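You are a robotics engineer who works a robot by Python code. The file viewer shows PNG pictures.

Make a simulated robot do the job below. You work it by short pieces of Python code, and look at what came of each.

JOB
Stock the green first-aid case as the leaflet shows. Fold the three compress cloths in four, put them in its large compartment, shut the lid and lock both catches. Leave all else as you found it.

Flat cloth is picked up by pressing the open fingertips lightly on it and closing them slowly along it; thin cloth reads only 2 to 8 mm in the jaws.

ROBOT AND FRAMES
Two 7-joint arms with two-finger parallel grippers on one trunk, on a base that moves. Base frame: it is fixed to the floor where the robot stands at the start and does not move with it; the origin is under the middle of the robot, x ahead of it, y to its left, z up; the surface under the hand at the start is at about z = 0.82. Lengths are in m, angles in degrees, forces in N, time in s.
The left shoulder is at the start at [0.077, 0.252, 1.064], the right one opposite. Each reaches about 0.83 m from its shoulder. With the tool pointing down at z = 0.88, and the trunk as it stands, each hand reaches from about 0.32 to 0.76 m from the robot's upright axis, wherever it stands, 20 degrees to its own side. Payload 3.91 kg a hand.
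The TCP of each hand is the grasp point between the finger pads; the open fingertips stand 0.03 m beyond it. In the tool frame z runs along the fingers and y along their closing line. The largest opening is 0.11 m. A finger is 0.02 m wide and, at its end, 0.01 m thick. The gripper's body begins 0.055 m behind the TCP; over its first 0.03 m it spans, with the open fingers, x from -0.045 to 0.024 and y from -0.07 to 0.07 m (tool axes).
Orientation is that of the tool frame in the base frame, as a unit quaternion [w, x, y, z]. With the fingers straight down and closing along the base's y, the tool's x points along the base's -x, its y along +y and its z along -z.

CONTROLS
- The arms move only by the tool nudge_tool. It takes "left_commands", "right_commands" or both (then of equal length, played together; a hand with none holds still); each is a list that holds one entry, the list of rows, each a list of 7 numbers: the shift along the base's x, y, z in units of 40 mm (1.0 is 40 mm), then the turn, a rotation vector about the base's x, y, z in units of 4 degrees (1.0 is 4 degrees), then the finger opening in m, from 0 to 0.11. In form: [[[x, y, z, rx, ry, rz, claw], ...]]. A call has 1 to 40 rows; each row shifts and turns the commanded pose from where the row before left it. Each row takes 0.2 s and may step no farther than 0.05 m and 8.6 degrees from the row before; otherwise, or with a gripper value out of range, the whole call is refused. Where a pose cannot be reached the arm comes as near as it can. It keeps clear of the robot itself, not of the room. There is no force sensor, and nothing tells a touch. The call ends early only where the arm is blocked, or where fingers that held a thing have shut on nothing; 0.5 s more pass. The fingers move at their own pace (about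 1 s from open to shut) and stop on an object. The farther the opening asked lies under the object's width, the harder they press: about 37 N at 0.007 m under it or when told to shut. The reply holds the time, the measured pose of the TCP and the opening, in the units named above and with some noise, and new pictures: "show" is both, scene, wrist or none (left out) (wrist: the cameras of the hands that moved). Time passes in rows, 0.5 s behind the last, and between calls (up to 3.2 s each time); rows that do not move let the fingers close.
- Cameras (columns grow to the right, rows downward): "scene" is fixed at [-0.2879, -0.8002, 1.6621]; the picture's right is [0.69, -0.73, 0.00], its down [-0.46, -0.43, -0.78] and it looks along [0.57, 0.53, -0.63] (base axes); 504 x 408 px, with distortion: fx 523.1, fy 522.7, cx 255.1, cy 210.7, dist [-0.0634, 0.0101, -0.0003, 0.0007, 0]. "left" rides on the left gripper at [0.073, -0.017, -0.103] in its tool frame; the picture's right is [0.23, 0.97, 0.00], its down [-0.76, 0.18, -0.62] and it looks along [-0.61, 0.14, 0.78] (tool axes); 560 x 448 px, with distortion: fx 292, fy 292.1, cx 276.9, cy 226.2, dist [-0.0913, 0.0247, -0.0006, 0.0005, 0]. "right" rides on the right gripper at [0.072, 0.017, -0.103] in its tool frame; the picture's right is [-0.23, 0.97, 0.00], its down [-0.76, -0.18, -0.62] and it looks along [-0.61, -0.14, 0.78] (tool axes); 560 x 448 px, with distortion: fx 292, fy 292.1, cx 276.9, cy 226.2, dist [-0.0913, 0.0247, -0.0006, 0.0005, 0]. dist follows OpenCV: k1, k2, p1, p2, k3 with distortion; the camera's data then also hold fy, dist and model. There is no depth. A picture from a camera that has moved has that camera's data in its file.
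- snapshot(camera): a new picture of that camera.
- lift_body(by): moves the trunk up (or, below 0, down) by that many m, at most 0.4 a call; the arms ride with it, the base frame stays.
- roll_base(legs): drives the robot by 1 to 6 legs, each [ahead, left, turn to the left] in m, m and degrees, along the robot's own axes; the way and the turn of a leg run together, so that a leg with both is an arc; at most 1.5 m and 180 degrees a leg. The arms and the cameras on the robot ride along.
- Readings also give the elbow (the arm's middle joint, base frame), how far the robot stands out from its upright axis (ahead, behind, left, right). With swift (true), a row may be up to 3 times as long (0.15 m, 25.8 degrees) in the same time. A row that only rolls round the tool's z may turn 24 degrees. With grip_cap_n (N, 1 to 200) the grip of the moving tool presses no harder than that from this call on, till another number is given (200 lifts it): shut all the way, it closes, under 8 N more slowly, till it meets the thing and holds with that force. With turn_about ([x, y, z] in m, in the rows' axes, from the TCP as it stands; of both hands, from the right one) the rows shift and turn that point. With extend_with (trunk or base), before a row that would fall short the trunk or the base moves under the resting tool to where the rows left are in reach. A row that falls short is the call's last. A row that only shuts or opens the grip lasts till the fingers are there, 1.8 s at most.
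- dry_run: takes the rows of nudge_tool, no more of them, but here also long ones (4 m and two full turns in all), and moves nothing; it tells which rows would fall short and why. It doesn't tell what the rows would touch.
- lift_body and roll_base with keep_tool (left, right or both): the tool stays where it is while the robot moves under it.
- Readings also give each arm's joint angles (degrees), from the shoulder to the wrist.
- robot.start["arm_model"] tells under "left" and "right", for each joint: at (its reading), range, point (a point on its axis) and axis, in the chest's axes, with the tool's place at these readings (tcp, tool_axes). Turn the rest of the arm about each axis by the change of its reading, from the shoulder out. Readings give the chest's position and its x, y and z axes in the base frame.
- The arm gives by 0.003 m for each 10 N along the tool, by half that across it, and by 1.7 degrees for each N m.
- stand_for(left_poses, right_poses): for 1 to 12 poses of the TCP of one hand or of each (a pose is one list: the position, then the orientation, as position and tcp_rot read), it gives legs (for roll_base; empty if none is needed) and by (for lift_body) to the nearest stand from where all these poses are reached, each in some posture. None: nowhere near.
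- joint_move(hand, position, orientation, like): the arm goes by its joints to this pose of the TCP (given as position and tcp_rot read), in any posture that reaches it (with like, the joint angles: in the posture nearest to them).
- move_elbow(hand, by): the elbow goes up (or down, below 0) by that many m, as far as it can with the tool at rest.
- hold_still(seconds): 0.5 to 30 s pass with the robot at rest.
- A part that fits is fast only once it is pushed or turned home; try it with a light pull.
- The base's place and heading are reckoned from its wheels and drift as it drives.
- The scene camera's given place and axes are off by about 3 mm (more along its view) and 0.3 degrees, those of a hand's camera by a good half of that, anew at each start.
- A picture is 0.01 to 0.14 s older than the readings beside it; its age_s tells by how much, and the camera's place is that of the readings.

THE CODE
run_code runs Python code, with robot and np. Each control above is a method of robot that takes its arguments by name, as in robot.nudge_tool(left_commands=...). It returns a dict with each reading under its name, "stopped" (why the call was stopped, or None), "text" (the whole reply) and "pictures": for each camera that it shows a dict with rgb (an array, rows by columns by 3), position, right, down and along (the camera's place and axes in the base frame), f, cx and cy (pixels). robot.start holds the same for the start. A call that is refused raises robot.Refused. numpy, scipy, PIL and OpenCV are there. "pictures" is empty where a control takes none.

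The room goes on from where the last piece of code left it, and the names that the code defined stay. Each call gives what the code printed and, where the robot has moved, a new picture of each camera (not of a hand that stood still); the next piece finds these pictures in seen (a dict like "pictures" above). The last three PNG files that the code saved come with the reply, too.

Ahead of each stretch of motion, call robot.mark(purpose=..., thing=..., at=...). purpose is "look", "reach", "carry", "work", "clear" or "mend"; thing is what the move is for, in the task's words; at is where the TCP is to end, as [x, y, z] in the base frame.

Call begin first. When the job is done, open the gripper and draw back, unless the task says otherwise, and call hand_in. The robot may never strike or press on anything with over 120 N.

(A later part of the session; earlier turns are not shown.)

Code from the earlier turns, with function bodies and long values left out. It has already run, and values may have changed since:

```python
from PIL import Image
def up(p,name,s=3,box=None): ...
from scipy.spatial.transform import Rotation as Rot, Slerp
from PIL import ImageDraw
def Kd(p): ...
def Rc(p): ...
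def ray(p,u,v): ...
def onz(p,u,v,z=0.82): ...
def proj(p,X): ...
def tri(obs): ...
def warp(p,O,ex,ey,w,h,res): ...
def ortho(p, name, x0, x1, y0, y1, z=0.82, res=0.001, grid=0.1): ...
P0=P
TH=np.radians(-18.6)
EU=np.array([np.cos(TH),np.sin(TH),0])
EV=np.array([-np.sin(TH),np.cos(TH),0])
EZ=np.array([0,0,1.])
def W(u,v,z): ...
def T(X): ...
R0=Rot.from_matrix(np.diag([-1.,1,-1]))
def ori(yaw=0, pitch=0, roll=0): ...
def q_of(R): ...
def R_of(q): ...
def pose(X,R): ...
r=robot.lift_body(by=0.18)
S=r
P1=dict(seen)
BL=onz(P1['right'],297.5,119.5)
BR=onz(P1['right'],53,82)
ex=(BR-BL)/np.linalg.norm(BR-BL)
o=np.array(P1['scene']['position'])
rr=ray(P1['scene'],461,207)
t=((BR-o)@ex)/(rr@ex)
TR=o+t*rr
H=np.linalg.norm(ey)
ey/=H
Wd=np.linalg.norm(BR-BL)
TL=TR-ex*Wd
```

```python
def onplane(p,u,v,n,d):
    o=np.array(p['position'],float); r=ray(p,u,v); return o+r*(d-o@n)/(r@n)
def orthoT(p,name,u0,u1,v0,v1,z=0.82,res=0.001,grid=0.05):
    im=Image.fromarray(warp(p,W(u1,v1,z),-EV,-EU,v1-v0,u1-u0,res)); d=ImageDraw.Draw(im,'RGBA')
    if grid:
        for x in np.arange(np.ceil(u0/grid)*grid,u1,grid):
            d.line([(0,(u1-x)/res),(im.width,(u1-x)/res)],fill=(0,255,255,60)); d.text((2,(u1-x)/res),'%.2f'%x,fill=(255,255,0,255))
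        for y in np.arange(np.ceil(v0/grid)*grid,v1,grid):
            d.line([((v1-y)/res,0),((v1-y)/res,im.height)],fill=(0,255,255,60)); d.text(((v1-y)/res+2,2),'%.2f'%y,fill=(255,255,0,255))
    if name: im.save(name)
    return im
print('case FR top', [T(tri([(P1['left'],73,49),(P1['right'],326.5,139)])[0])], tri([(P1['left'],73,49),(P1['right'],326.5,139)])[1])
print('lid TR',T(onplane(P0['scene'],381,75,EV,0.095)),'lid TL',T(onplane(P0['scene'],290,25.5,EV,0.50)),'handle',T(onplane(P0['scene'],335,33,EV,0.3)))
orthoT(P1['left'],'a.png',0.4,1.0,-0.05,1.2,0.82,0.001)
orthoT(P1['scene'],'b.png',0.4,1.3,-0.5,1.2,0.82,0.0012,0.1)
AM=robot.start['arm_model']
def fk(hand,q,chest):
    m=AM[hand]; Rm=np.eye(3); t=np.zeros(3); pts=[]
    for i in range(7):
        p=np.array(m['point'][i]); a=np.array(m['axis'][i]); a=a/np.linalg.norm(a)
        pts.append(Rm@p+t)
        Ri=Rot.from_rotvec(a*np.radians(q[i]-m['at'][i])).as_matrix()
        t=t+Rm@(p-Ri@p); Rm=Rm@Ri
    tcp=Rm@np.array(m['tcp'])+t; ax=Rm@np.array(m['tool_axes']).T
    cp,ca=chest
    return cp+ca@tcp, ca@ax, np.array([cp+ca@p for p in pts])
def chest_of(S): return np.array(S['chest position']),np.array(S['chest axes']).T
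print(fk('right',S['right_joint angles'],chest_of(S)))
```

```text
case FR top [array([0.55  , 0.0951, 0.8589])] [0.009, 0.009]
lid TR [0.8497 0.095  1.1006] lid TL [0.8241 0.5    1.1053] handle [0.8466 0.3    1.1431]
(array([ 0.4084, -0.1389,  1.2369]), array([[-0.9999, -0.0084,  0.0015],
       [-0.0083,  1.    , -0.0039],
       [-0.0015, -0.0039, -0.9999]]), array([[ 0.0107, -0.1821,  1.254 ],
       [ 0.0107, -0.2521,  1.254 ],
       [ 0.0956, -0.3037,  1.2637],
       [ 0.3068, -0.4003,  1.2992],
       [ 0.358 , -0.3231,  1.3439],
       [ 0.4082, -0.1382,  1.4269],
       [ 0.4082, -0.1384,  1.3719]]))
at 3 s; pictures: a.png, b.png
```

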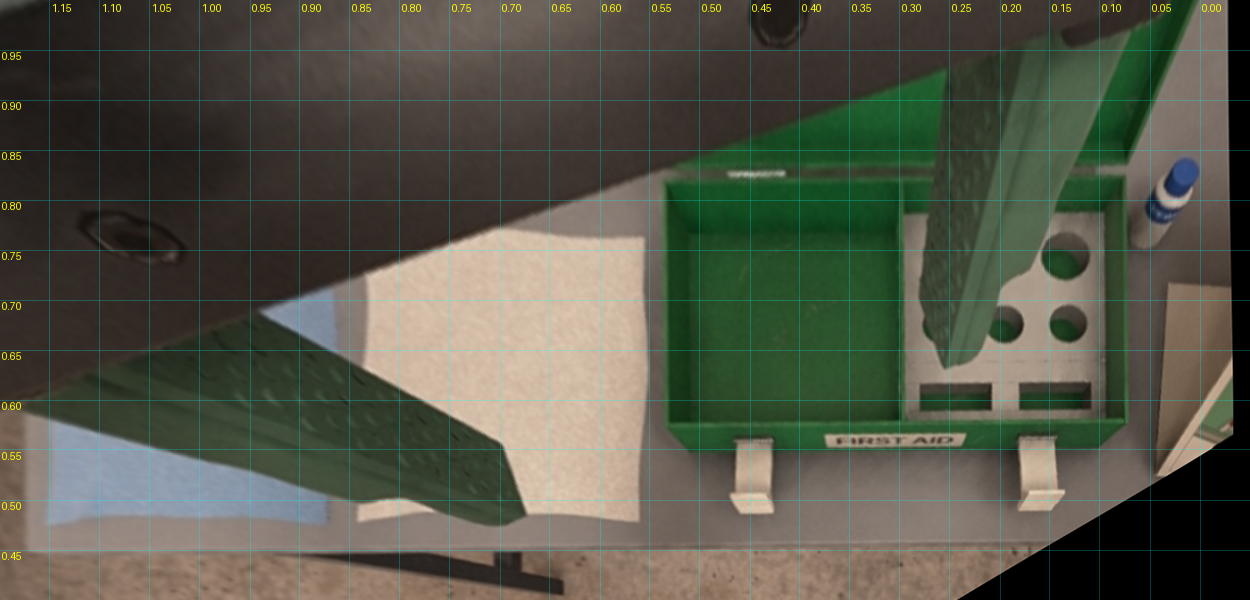

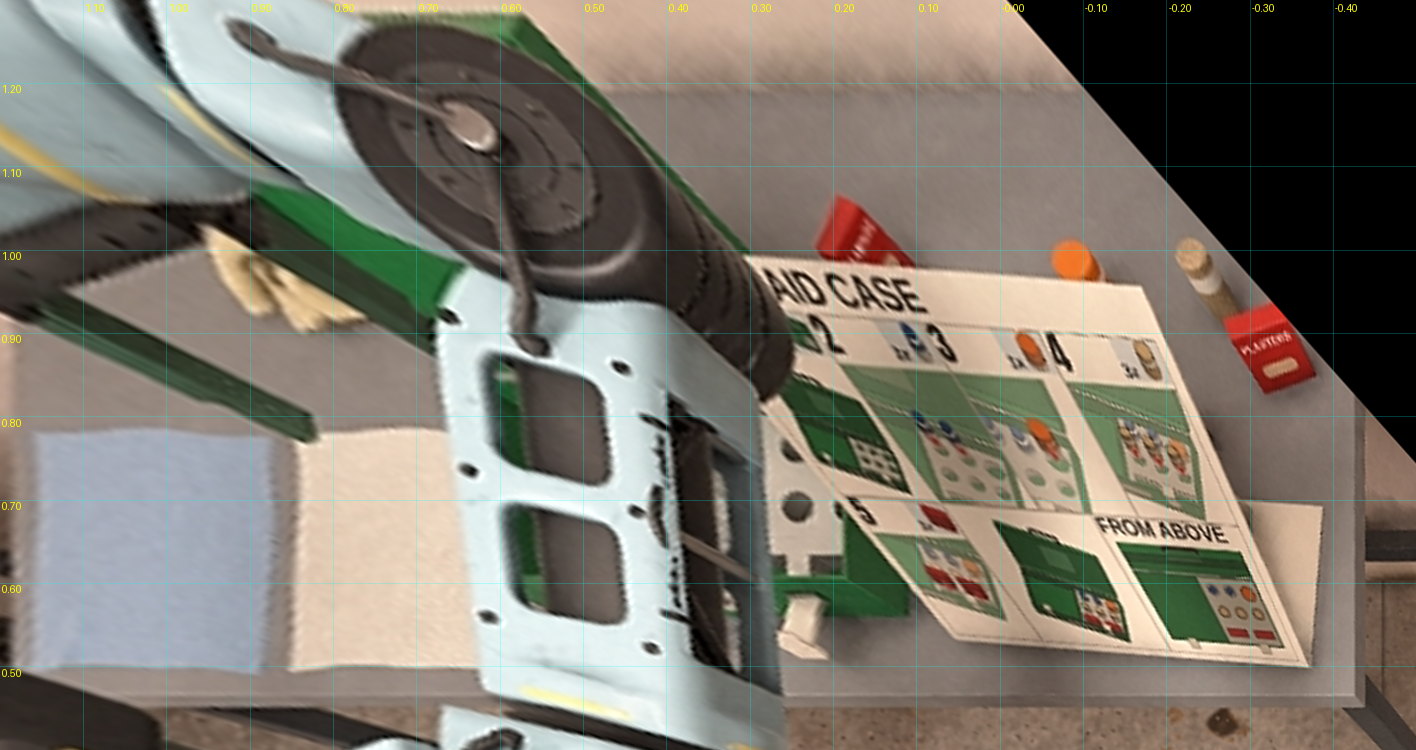

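```python
def leg_to(S,u,v,head=None):
    x,y,h=S['robot x, y, heading']; head=np.degrees(TH) if head is None else head
    d=W(u,v,0)[:2]-np.array([x,y]); th=np.radians(head-h); a=np.radians(h)+th/2
    k=1 if abs(th)<1e-6 else (th/2)/np.sin(th/2)
    return [float(k*(np.cos(a)*d[0]+np.sin(a)*d[1])),float(k*(-np.sin(a)*d[0]+np.cos(a)*d[1])),float(np.degrees(th))]
def show(S):
    x,y,h=S['robot x, y, heading']
    print('t',S['time'],'stopped',S['stopped'],'| base uv',T([x,y,0])[:2],'head',round(h-np.degrees(TH),1),'out',S['stands out'],'chest',T(S['chest position']))
    for hd in('left','right'):
        R=R_of(S[hd+'_tcp_rot']); e=(Rot.from_euler('z',-TH)*R*R0.inv()).as_euler('ZYX',degrees=True)
        print(' ',hd,T(S[hd+'_position']),'ypr',np.round([e[0],-e[1],e[2]],1),'open',S[hd+'_opening'],'elb',T(S[hd+'_elbow']).round(3),S[hd+'_joint angles'])
lg=leg_to(S,0.28,0.10); print(lg)
robot.mark(purpose="reach",thing="blue bottles",at=W(0.69,-0.04,1.24).tolist())
S=robot.roll_base(legs=[lg]); print(S['text']); show(S)
```

```text
[0.29609339924396877, 0.057231240466542994, -18.400000000000002]
time: 5.5
left_position: [0.8527, 0.0535, 1.2429]
left_tcp_rot: [0.0, 0.153, 0.988, 0.0]
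left_opening: 0.11
left_joint angles: [110.3, 32.5, -76.7, 77.7, -84.2, 110.9, -132.0]
left_elbow: [0.7082, 0.301, 1.32]
right_position: [0.64, -0.2506, 1.2383]
right_tcp_rot: [0.002, 0.156, 0.988, -0.002]
right_opening: 0.11
right_joint angles: [105.5, 31.2, -67.9, 102.4, -78.4, 113.6, -105.6]
right_elbow: [0.4619, -0.467, 1.3]
trunk travel left (down, up): [-0.507, 0.007]
robot x, y, heading: [0.2931, 0.0083, -18.3]
stands out: [0.56, 0.28, 0.48, 0.47]
chest position: [0.2871, 0.0127, 1.2571]
chest axes: [[0.9386, -0.3095, -0.1523], [0.3132, 0.9497, 0.0002], [0.1446, -0.0479, 0.9883]]
t 5.5 stopped None | base uv [0.2751 0.1014] head 0.3 out [0.56, 0.28, 0.48, 0.47] chest [0.2681 0.1036 1.2571]
  left [0.7911 0.3227 1.2429] ypr [ 1. -0.  0.] open 0.11 elb [0.575 0.511 1.32 ] [110.3, 32.5, -76.7, 77.7, -84.2, 110.9, -132.0]
  right [ 0.6865 -0.0334  1.2383] ypr [ 0.7  0.3 -0.2] open 0.11 elb [ 0.587 -0.295  1.3  ] [105.5, 31.2, -67.9, 102.4, -78.4, 113.6, -105.6]
at 5 s; pictures: scene, right, left
```

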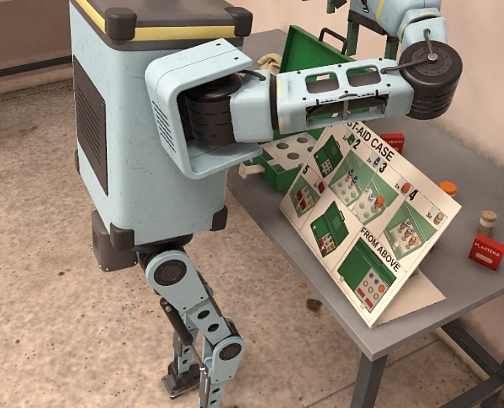

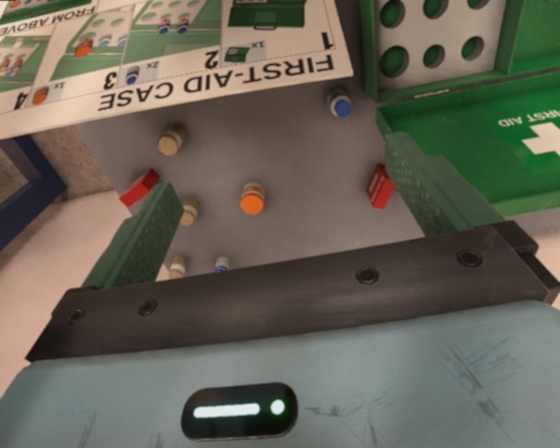

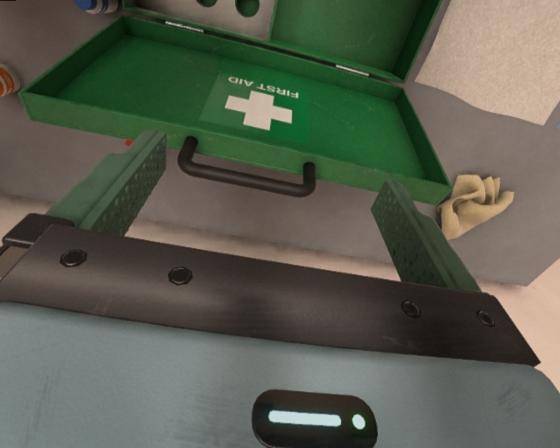

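```python
P2=dict(seen)
orthoT(P2['right'],'a.png',0.6,1.2,-0.5,0.35,0.825,0.0007)
up(P2['right'],'b.png',4,(100,0,500,290))
up(P2['left'],'c.png',7,(400,130,560,290))
```

```text
at 5 s; pictures: a.png, b.png, c.png
```

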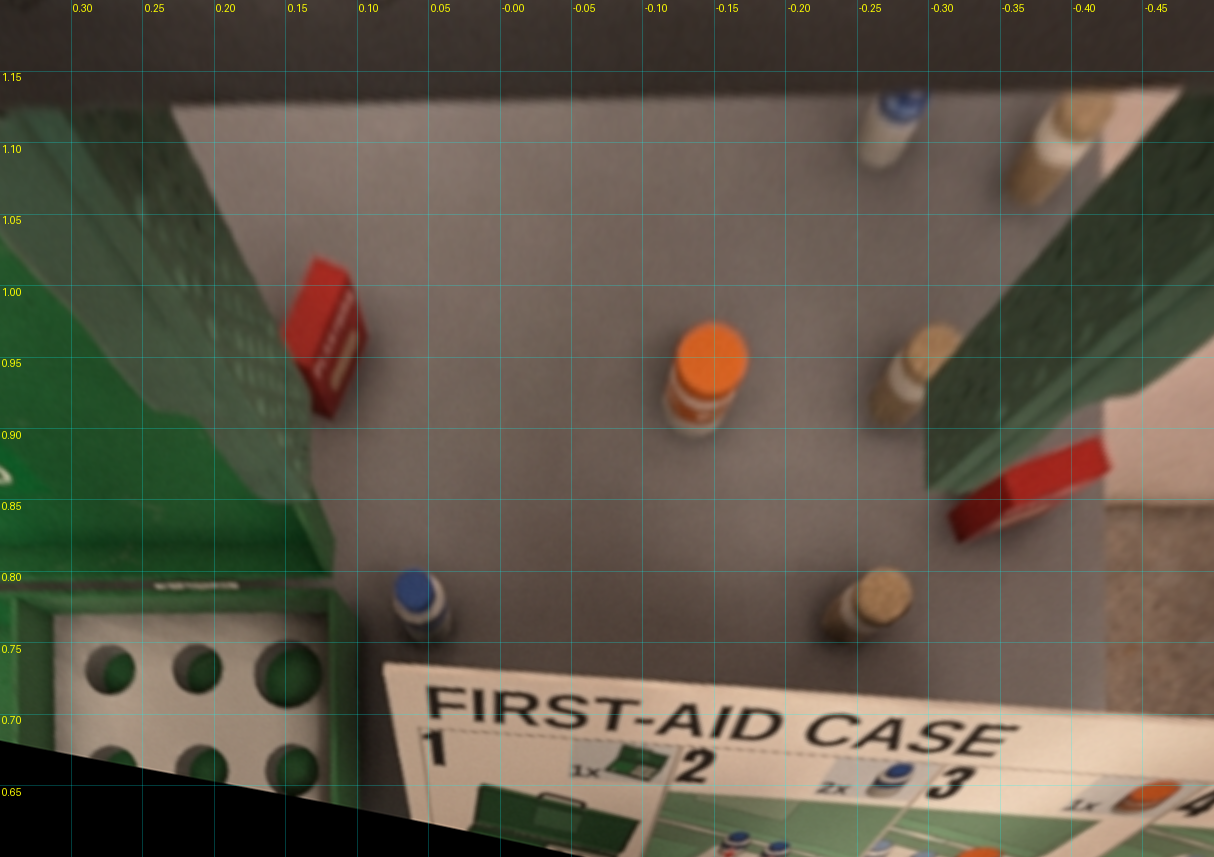

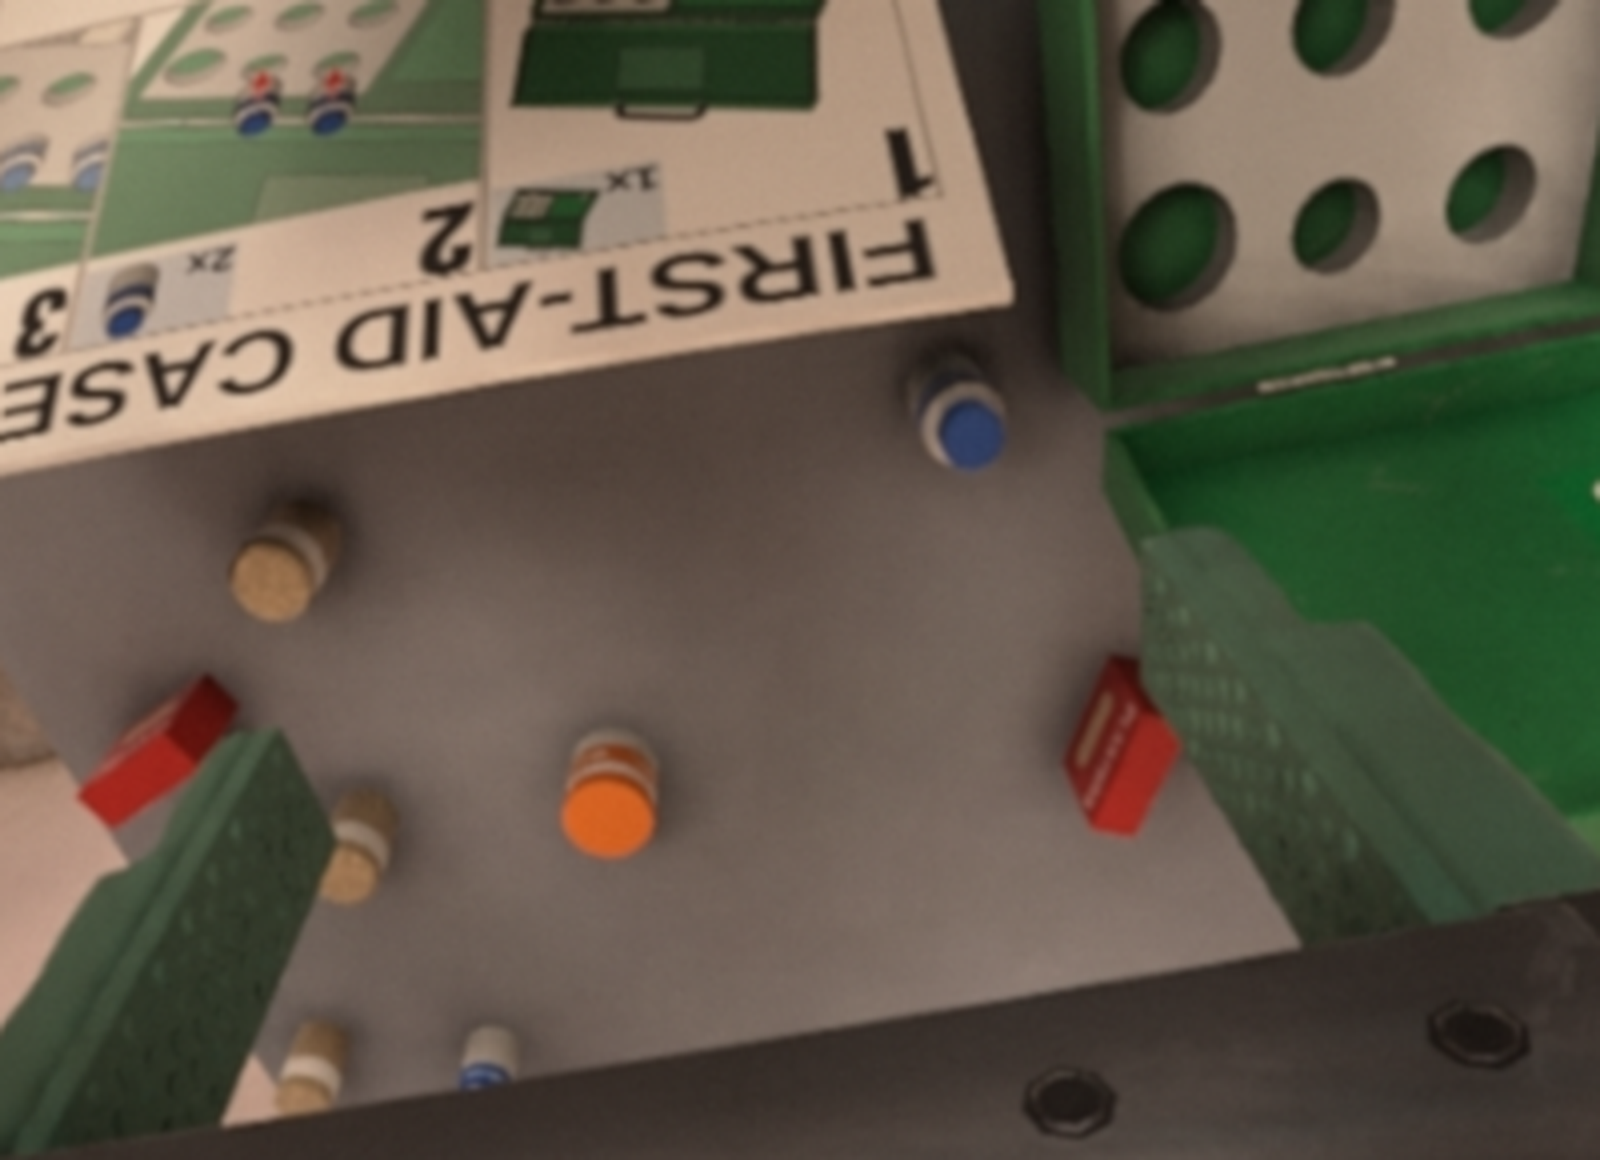

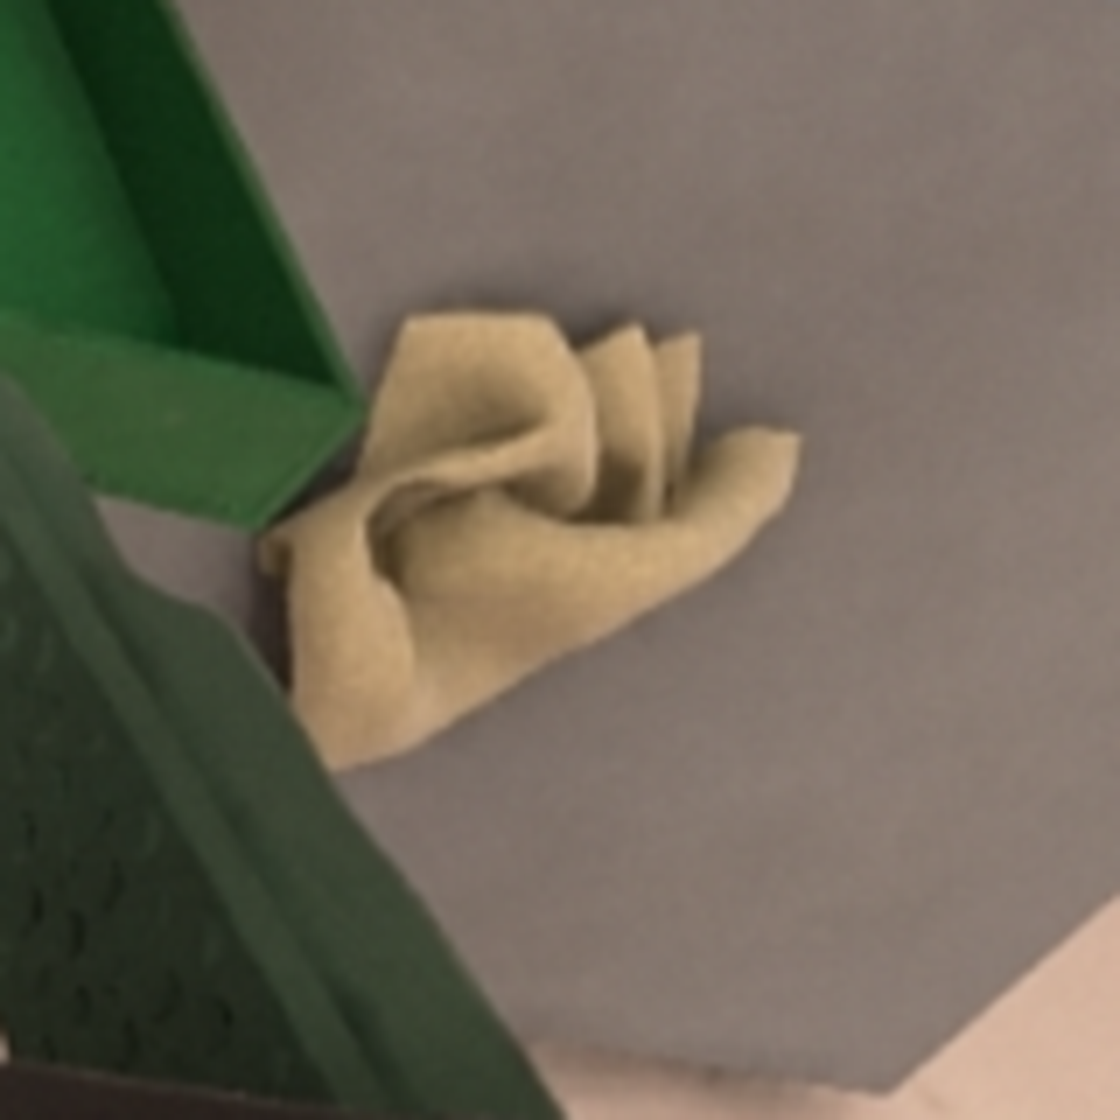

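```python
def zoom(p,name,box,s=5,step=20,pts=None):
    im=Image.fromarray(p['rgb']).crop(box); im=im.resize((int(im.width*s),int(im.height*s)),Image.BICUBIC); d=ImageDraw.Draw(im,'RGBA')
    for x in range(-(-box[0]//step)*step,box[2],step):
        X=(x-box[0]+0.5)*s; d.line([(X,0),(X,im.height)],fill=(0,255,255,45)); d.text((X+2,2),str(x),fill=(255,255,0,255))
    for y in range(-(-box[1]//step)*step,box[3],step):
        Y=(y-box[1]+0.5)*s; d.line([(0,Y),(im.width,Y)],fill=(0,255,255,45)); d.text((2,Y+2),str(y),fill=(255,255,0,255))
    if pts is not None:
        for x,y in np.atleast_2d(pts):
            if np.isfinite(x):
                X=(x-box[0]+0.5)*s;Y=(y-box[1]+0.5)*s; d.ellipse([X-2,Y-2,X+2,Y+2],fill=(255,0,255,255))
    if name: im.save(name)
    return im
zoom(P1['left'],'a.png',(0,10,320,260),5)
zoom(P1['right'],'b.png',(270,90,560,280),5)
zoom(P2['left'],'c.png',(0,0,480,230),3.3)
d=robot.dry_run(left_commands=[[[0,0,-1,0,0,0,0.11]]]); print({k:v for k,v in d.items() if k!='pictures'})
```

```text
{'stopped': None, 'text': 'every row is in reach', 'every row is in reach': ''}
at 5 s; pictures: scene, a.png, b.png, c.png
```

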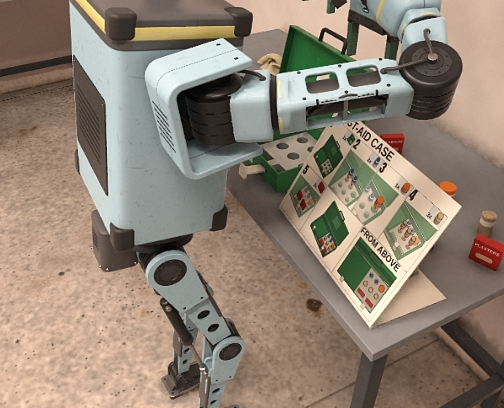

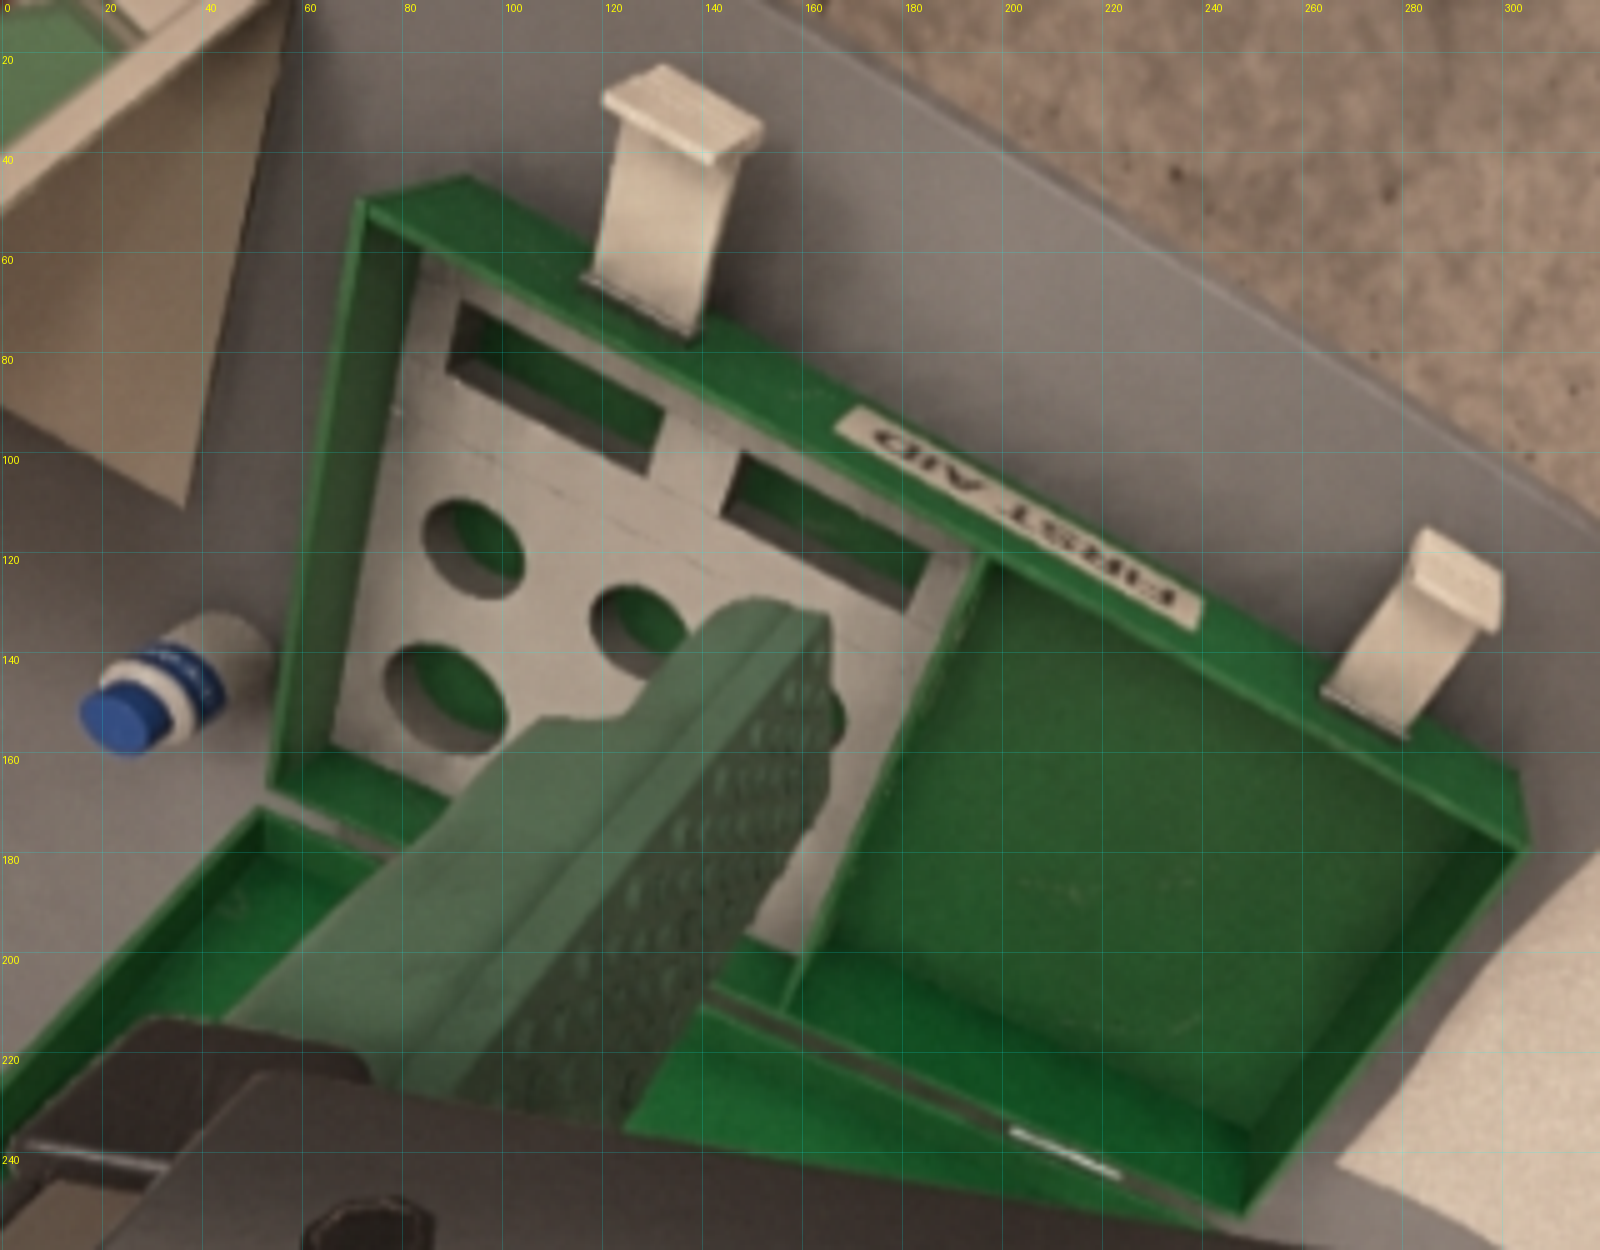

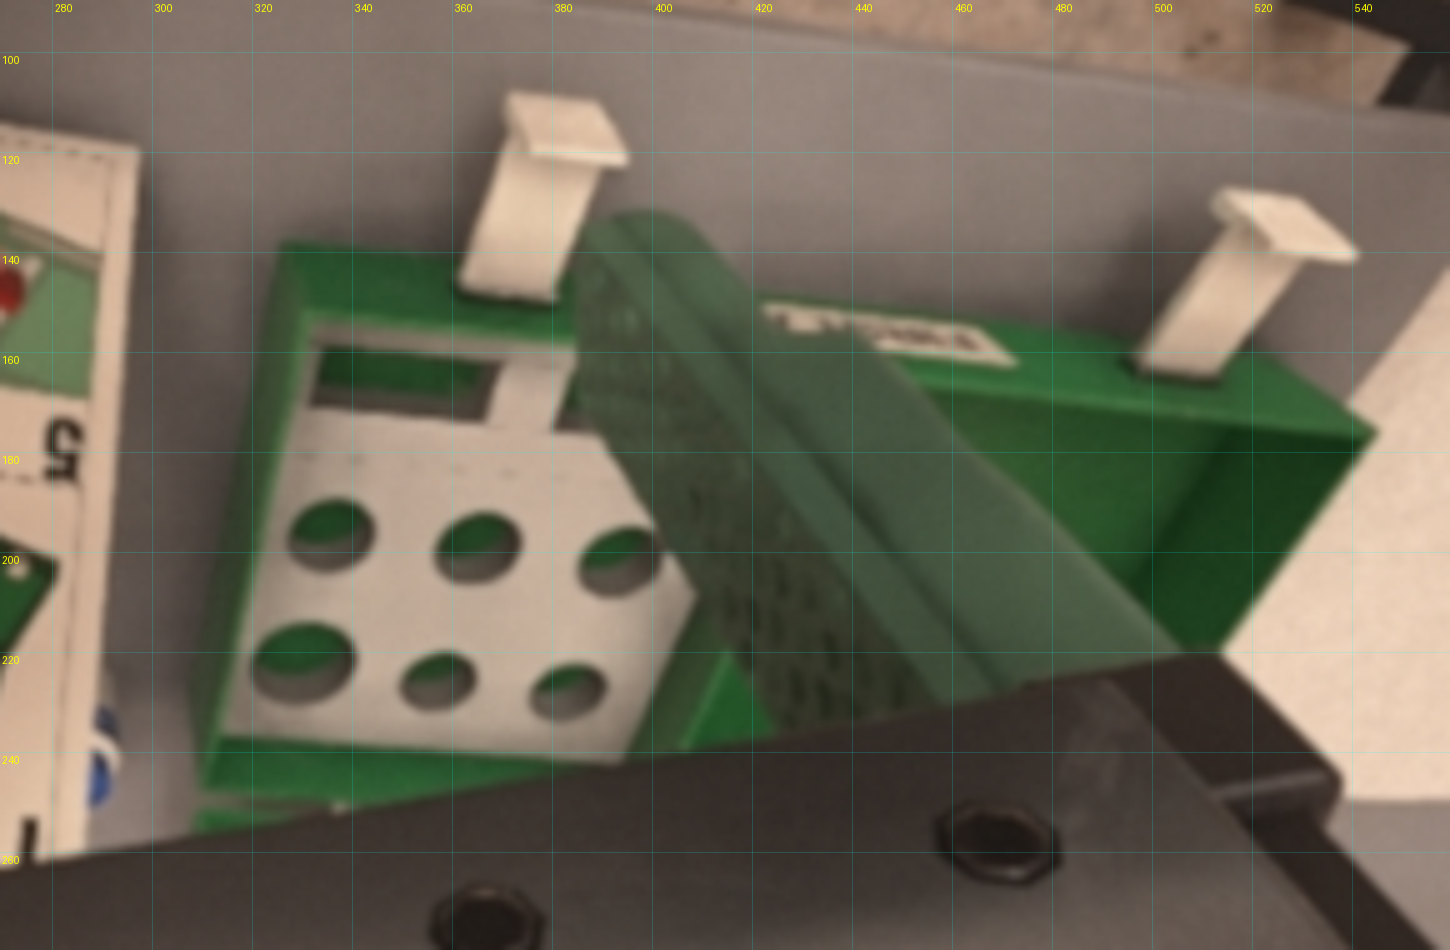

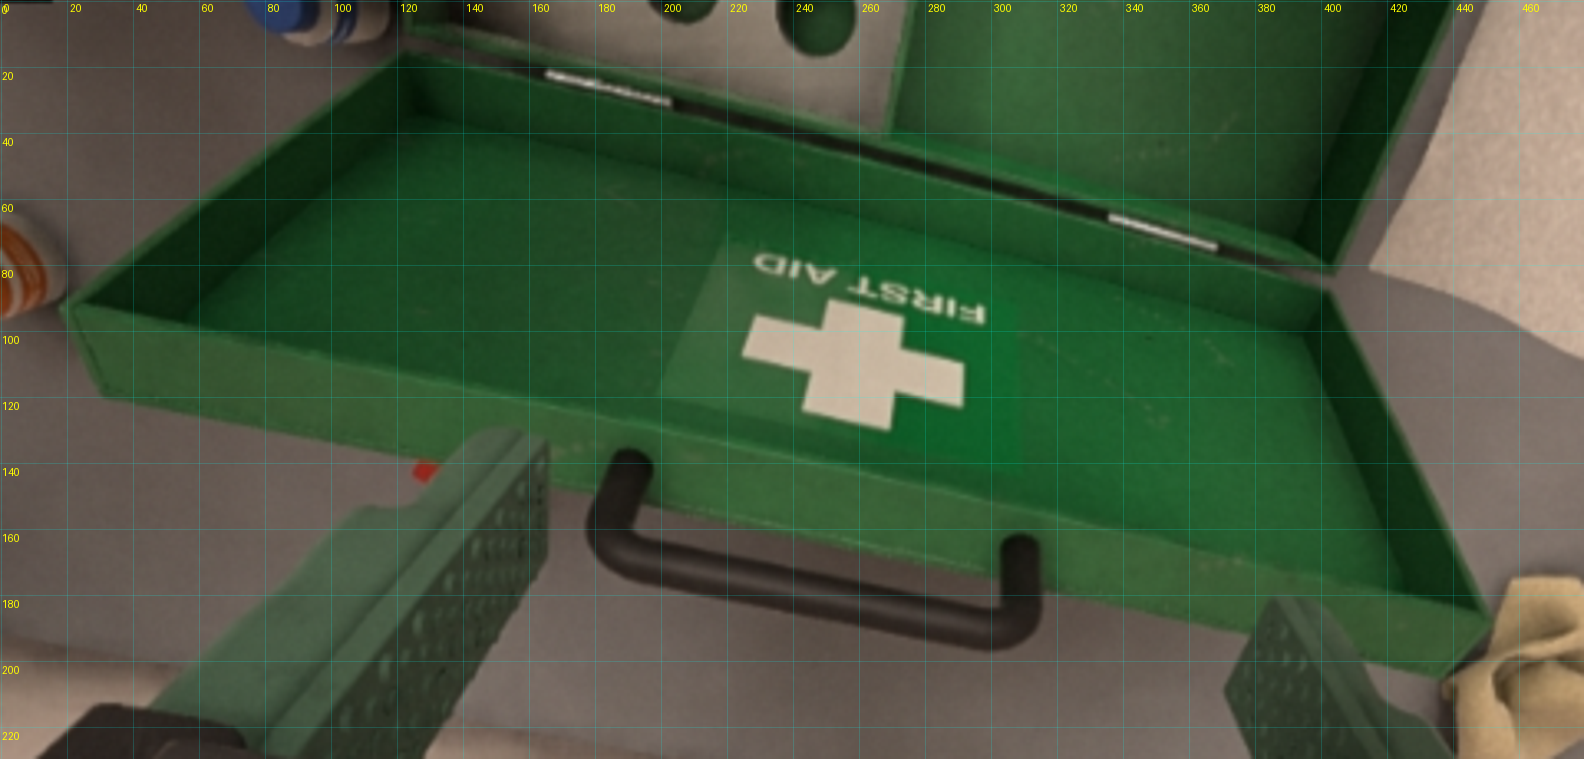

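```python
def tt(name,obs):
    X,e=tri(obs); print(name,T(X),e); return X
L1,R1,L2,R2=P1['left'],P1['right'],P2['left'],P2['right']
def r2(x,y): return (R2,100+x/4-0.5,y/4-0.5)
tt('case FR bottom',[(L1,93,44.6),(R1,325.6,137.6)])
tt('case FR top',[(L1,71.3,49),(R1,329.5,151.5)])
tt('case FL top',[(L1,305.6,179.5),(R1,545,176)])
tt('case BR top',[(L1,52.8,167),(R1,309,247),r2(1103,410),(L2,122.5,9.5)])
tt('case BL top',[(L1,248.5,253.5),(L2,404,83)])
tt('hole jar',[(L1,88.7,149),(R1,330.2,222),r2(1177,246)])
tt('hole mR',[(L1,94.2,119.2),(R1,335.7,196.6),r2(1170,53)])
tt('hole mM',[(L1,127.5,136),(R1,365,199.1)])
tt('hole bM',[(R1,357,225.7),r2(1335,225)])
tt('hole bL',[(R1,383,227.8),r2(1490,194),(L2,247,3)])
tt('blueA top',[(L1,22.5,153.5),r2(972,437)])
tt('lid BR',[(L1,51.3,170.6),(R1,309,251.5),r2(1105,428),(L2,122,15)])
tt('lid TR inner',[(L2,18,93),(P0['scene'],377.5,75.5)])
tt('lid TL inner',[(L2,452,189),(P0['scene'],289.7,25)])
tt('leaf TL',[r2(1012,302),(P2['scene'],339,113)])
tt('catch R',[(L1,120.2,29.5),(R1,370.5,109)])
tt('catch R hook',[(L1,141.5,42.3),(R1,395,122)])
tt('catch R hinge',[(L1,116,64.5),(R1,361,148)])
tt('catch R hinge2',[(L1,138,77.3),(R1,381,150)])
tt('catch L hook',[(L1,298.5,136),(R1,541,141.5)])
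tt('catch L hinge',[(L1,264,148),(R1,494.5,163.5)])
tt('orange top',[r2(609,817),(P2['scene'],447.5,187)])
tt('roll top',[r2(352,875),(P2['scene'],489,215)])
```

```text
case FR bottom [0.5543 0.101  0.8155] [0.0, 0.0]
case FR top [0.5545 0.0999 0.8759] [0.0006, 0.0006]
case FL top [0.5488 0.5104 0.8832] [0.0007, 0.0007]
case BR top [0.7706 0.1028 0.88  ] [0.0014, 0.0021, 0.002, 0.0003]
case BL top [0.765  0.5126 0.881 ] [0.0005, 0.0005]
hole jar [0.7244 0.1428 0.8456] [0.0014, 0.002, 0.0019]
hole mR [0.6598 0.1401 0.8462] [0.0017, 0.0018, 0.0023]
hole mM [0.6623 0.2015 0.8433] [0.0005, 0.0005]
hole bM [0.7245 0.1993 0.8535] [0.0003, 0.0003]
hole bL [0.7272 0.2612 0.8474] [0.0015, 0.0016, 0.001]
blueA top [0.7686 0.0521 0.8831] [0.0009, 0.0009]
lid BR [0.7768 0.1032 0.8849] [0.0013, 0.0033, 0.0028, 0.001]
lid TR inner [0.833  0.0979 1.0969] [0.0076, 0.0076]
lid TL inner [0.8194 0.5016 1.1079] [0.004, 0.004]
leaf TL [0.6802 0.0356 1.063 ] [0.0013, 0.0013]
catch R [0.4876 0.1535 0.8667] [0.0077, 0.0077]
catch R hook [0.4899 0.1907 0.8858] [0.0003, 0.0003]
catch R hinge [0.5484 0.1575 0.8594] [0.0009, 0.0009]
catch R hinge2 [0.5479 0.1934 0.8607] [0.0004, 0.0004]
catch L hook [0.4868 0.4518 0.8891] [0.0001, 0.0001]
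catch L hinge [0.5484 0.422  0.8549] [0.0008, 0.0008]
orange top [ 0.9198 -0.1365  0.872 ] [0.0024, 0.0024]
roll top [ 0.9223 -0.2722  0.8766] [0.0019, 0.0019]
at 5 s; pictures: none, as the robot has not moved
```

```python
def toolcam(hand):
    p=dict(P1[hand]); s=1 if hand=='right' else -1
    St=r
    R=R_of(St[hand+'_tcp_rot']).as_matrix(); X=np.array(St[hand+'_position'])
    p['position']=R.T@(np.array(p['position'])-X)
    for k in('right','down','along'): p[k]=R.T@np.array(p[k])
    return p
pc=toolcam('right'); print({k:pc[k] for k in('position','right','down','along')})
for uv in [(493,226),(66,292),(549,300),(26,359),(537,247),(513,221)]:
    print(uv,onz(pc,*uv,-0.055),onplane(pc,*uv,np.array([1.,0,0]),0.024))
for uv in [(385,135),(386,169),(409,135),(170,183),(184,209)]:
    print(uv,onz(pc,*uv,0.03))
for nm,St,Pp in(('a.png',robot.start,P0),('b.png',S,P2)):
    t,ax,pts=fk('right',St['right_joint angles'],chest_of(St))
    extra=[t+ax@np.array(a) for a in[(0,0,0),(0.072,0.017,-0.103),(0.024,-0.07,-0.055),(-0.045,-0.07,-0.055),(0.024,0.07,-0.055),(0,-0.055,0.03),(0,0.055,0.03)]]
    zoom(Pp['scene'],nm,(80,30,400,320) if nm=='a.png' else (140,0,480,200),4.5,pts=proj(Pp['scene'],np.vstack([pts,extra])))
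    print([round(float((q-Pp['scene']['position'])@Pp['scene']['along']/523*1000),2) for q in pts])
```

```text
{'position': array([ 0.0728,  0.0174, -0.1039]), 'right': array([-0.2267,  0.974 ,  0.0004]), 'down': array([-0.7616, -0.1771, -0.6234]), 'along': array([-0.6072, -0.1416,  0.782 ])}
(493, 226) [ 0.0239  0.0557 -0.055 ] [ 0.024   0.0556 -0.0551]
(66, 292) [ 0.0253 -0.0538 -0.055 ] [ 0.024  -0.0558 -0.0536]
(549, 300) [-0.0102  0.08   -0.055 ] [ 0.024   0.0542 -0.0752]
(26, 359) [-0.0064 -0.0988 -0.055 ] [ 0.024  -0.0542 -0.0738]
(537, 247) [ 0.0142  0.0686 -0.055 ] [ 0.024   0.06   -0.0632]
(513, 221) [ 0.0244  0.0601 -0.055 ] [ 0.024   0.0604 -0.0546]
(385, 135) [0.0113 0.056  0.03  ]
(386, 169) [-0.0073  0.0563  0.03  ]
(409, 135) [0.0089 0.0675 0.03  ]
(170, 183) [ 0.0103 -0.0555  0.03  ]
(184, 209) [-0.0072 -0.0552  0.03  ]
[1.74, 1.67, 1.64, 1.6, 1.7, 1.92, 1.99]
[1.72, 1.63, 1.61, 1.59, 1.67, 1.85, 1.91]
at 5 s; pictures: a.png, b.png
```

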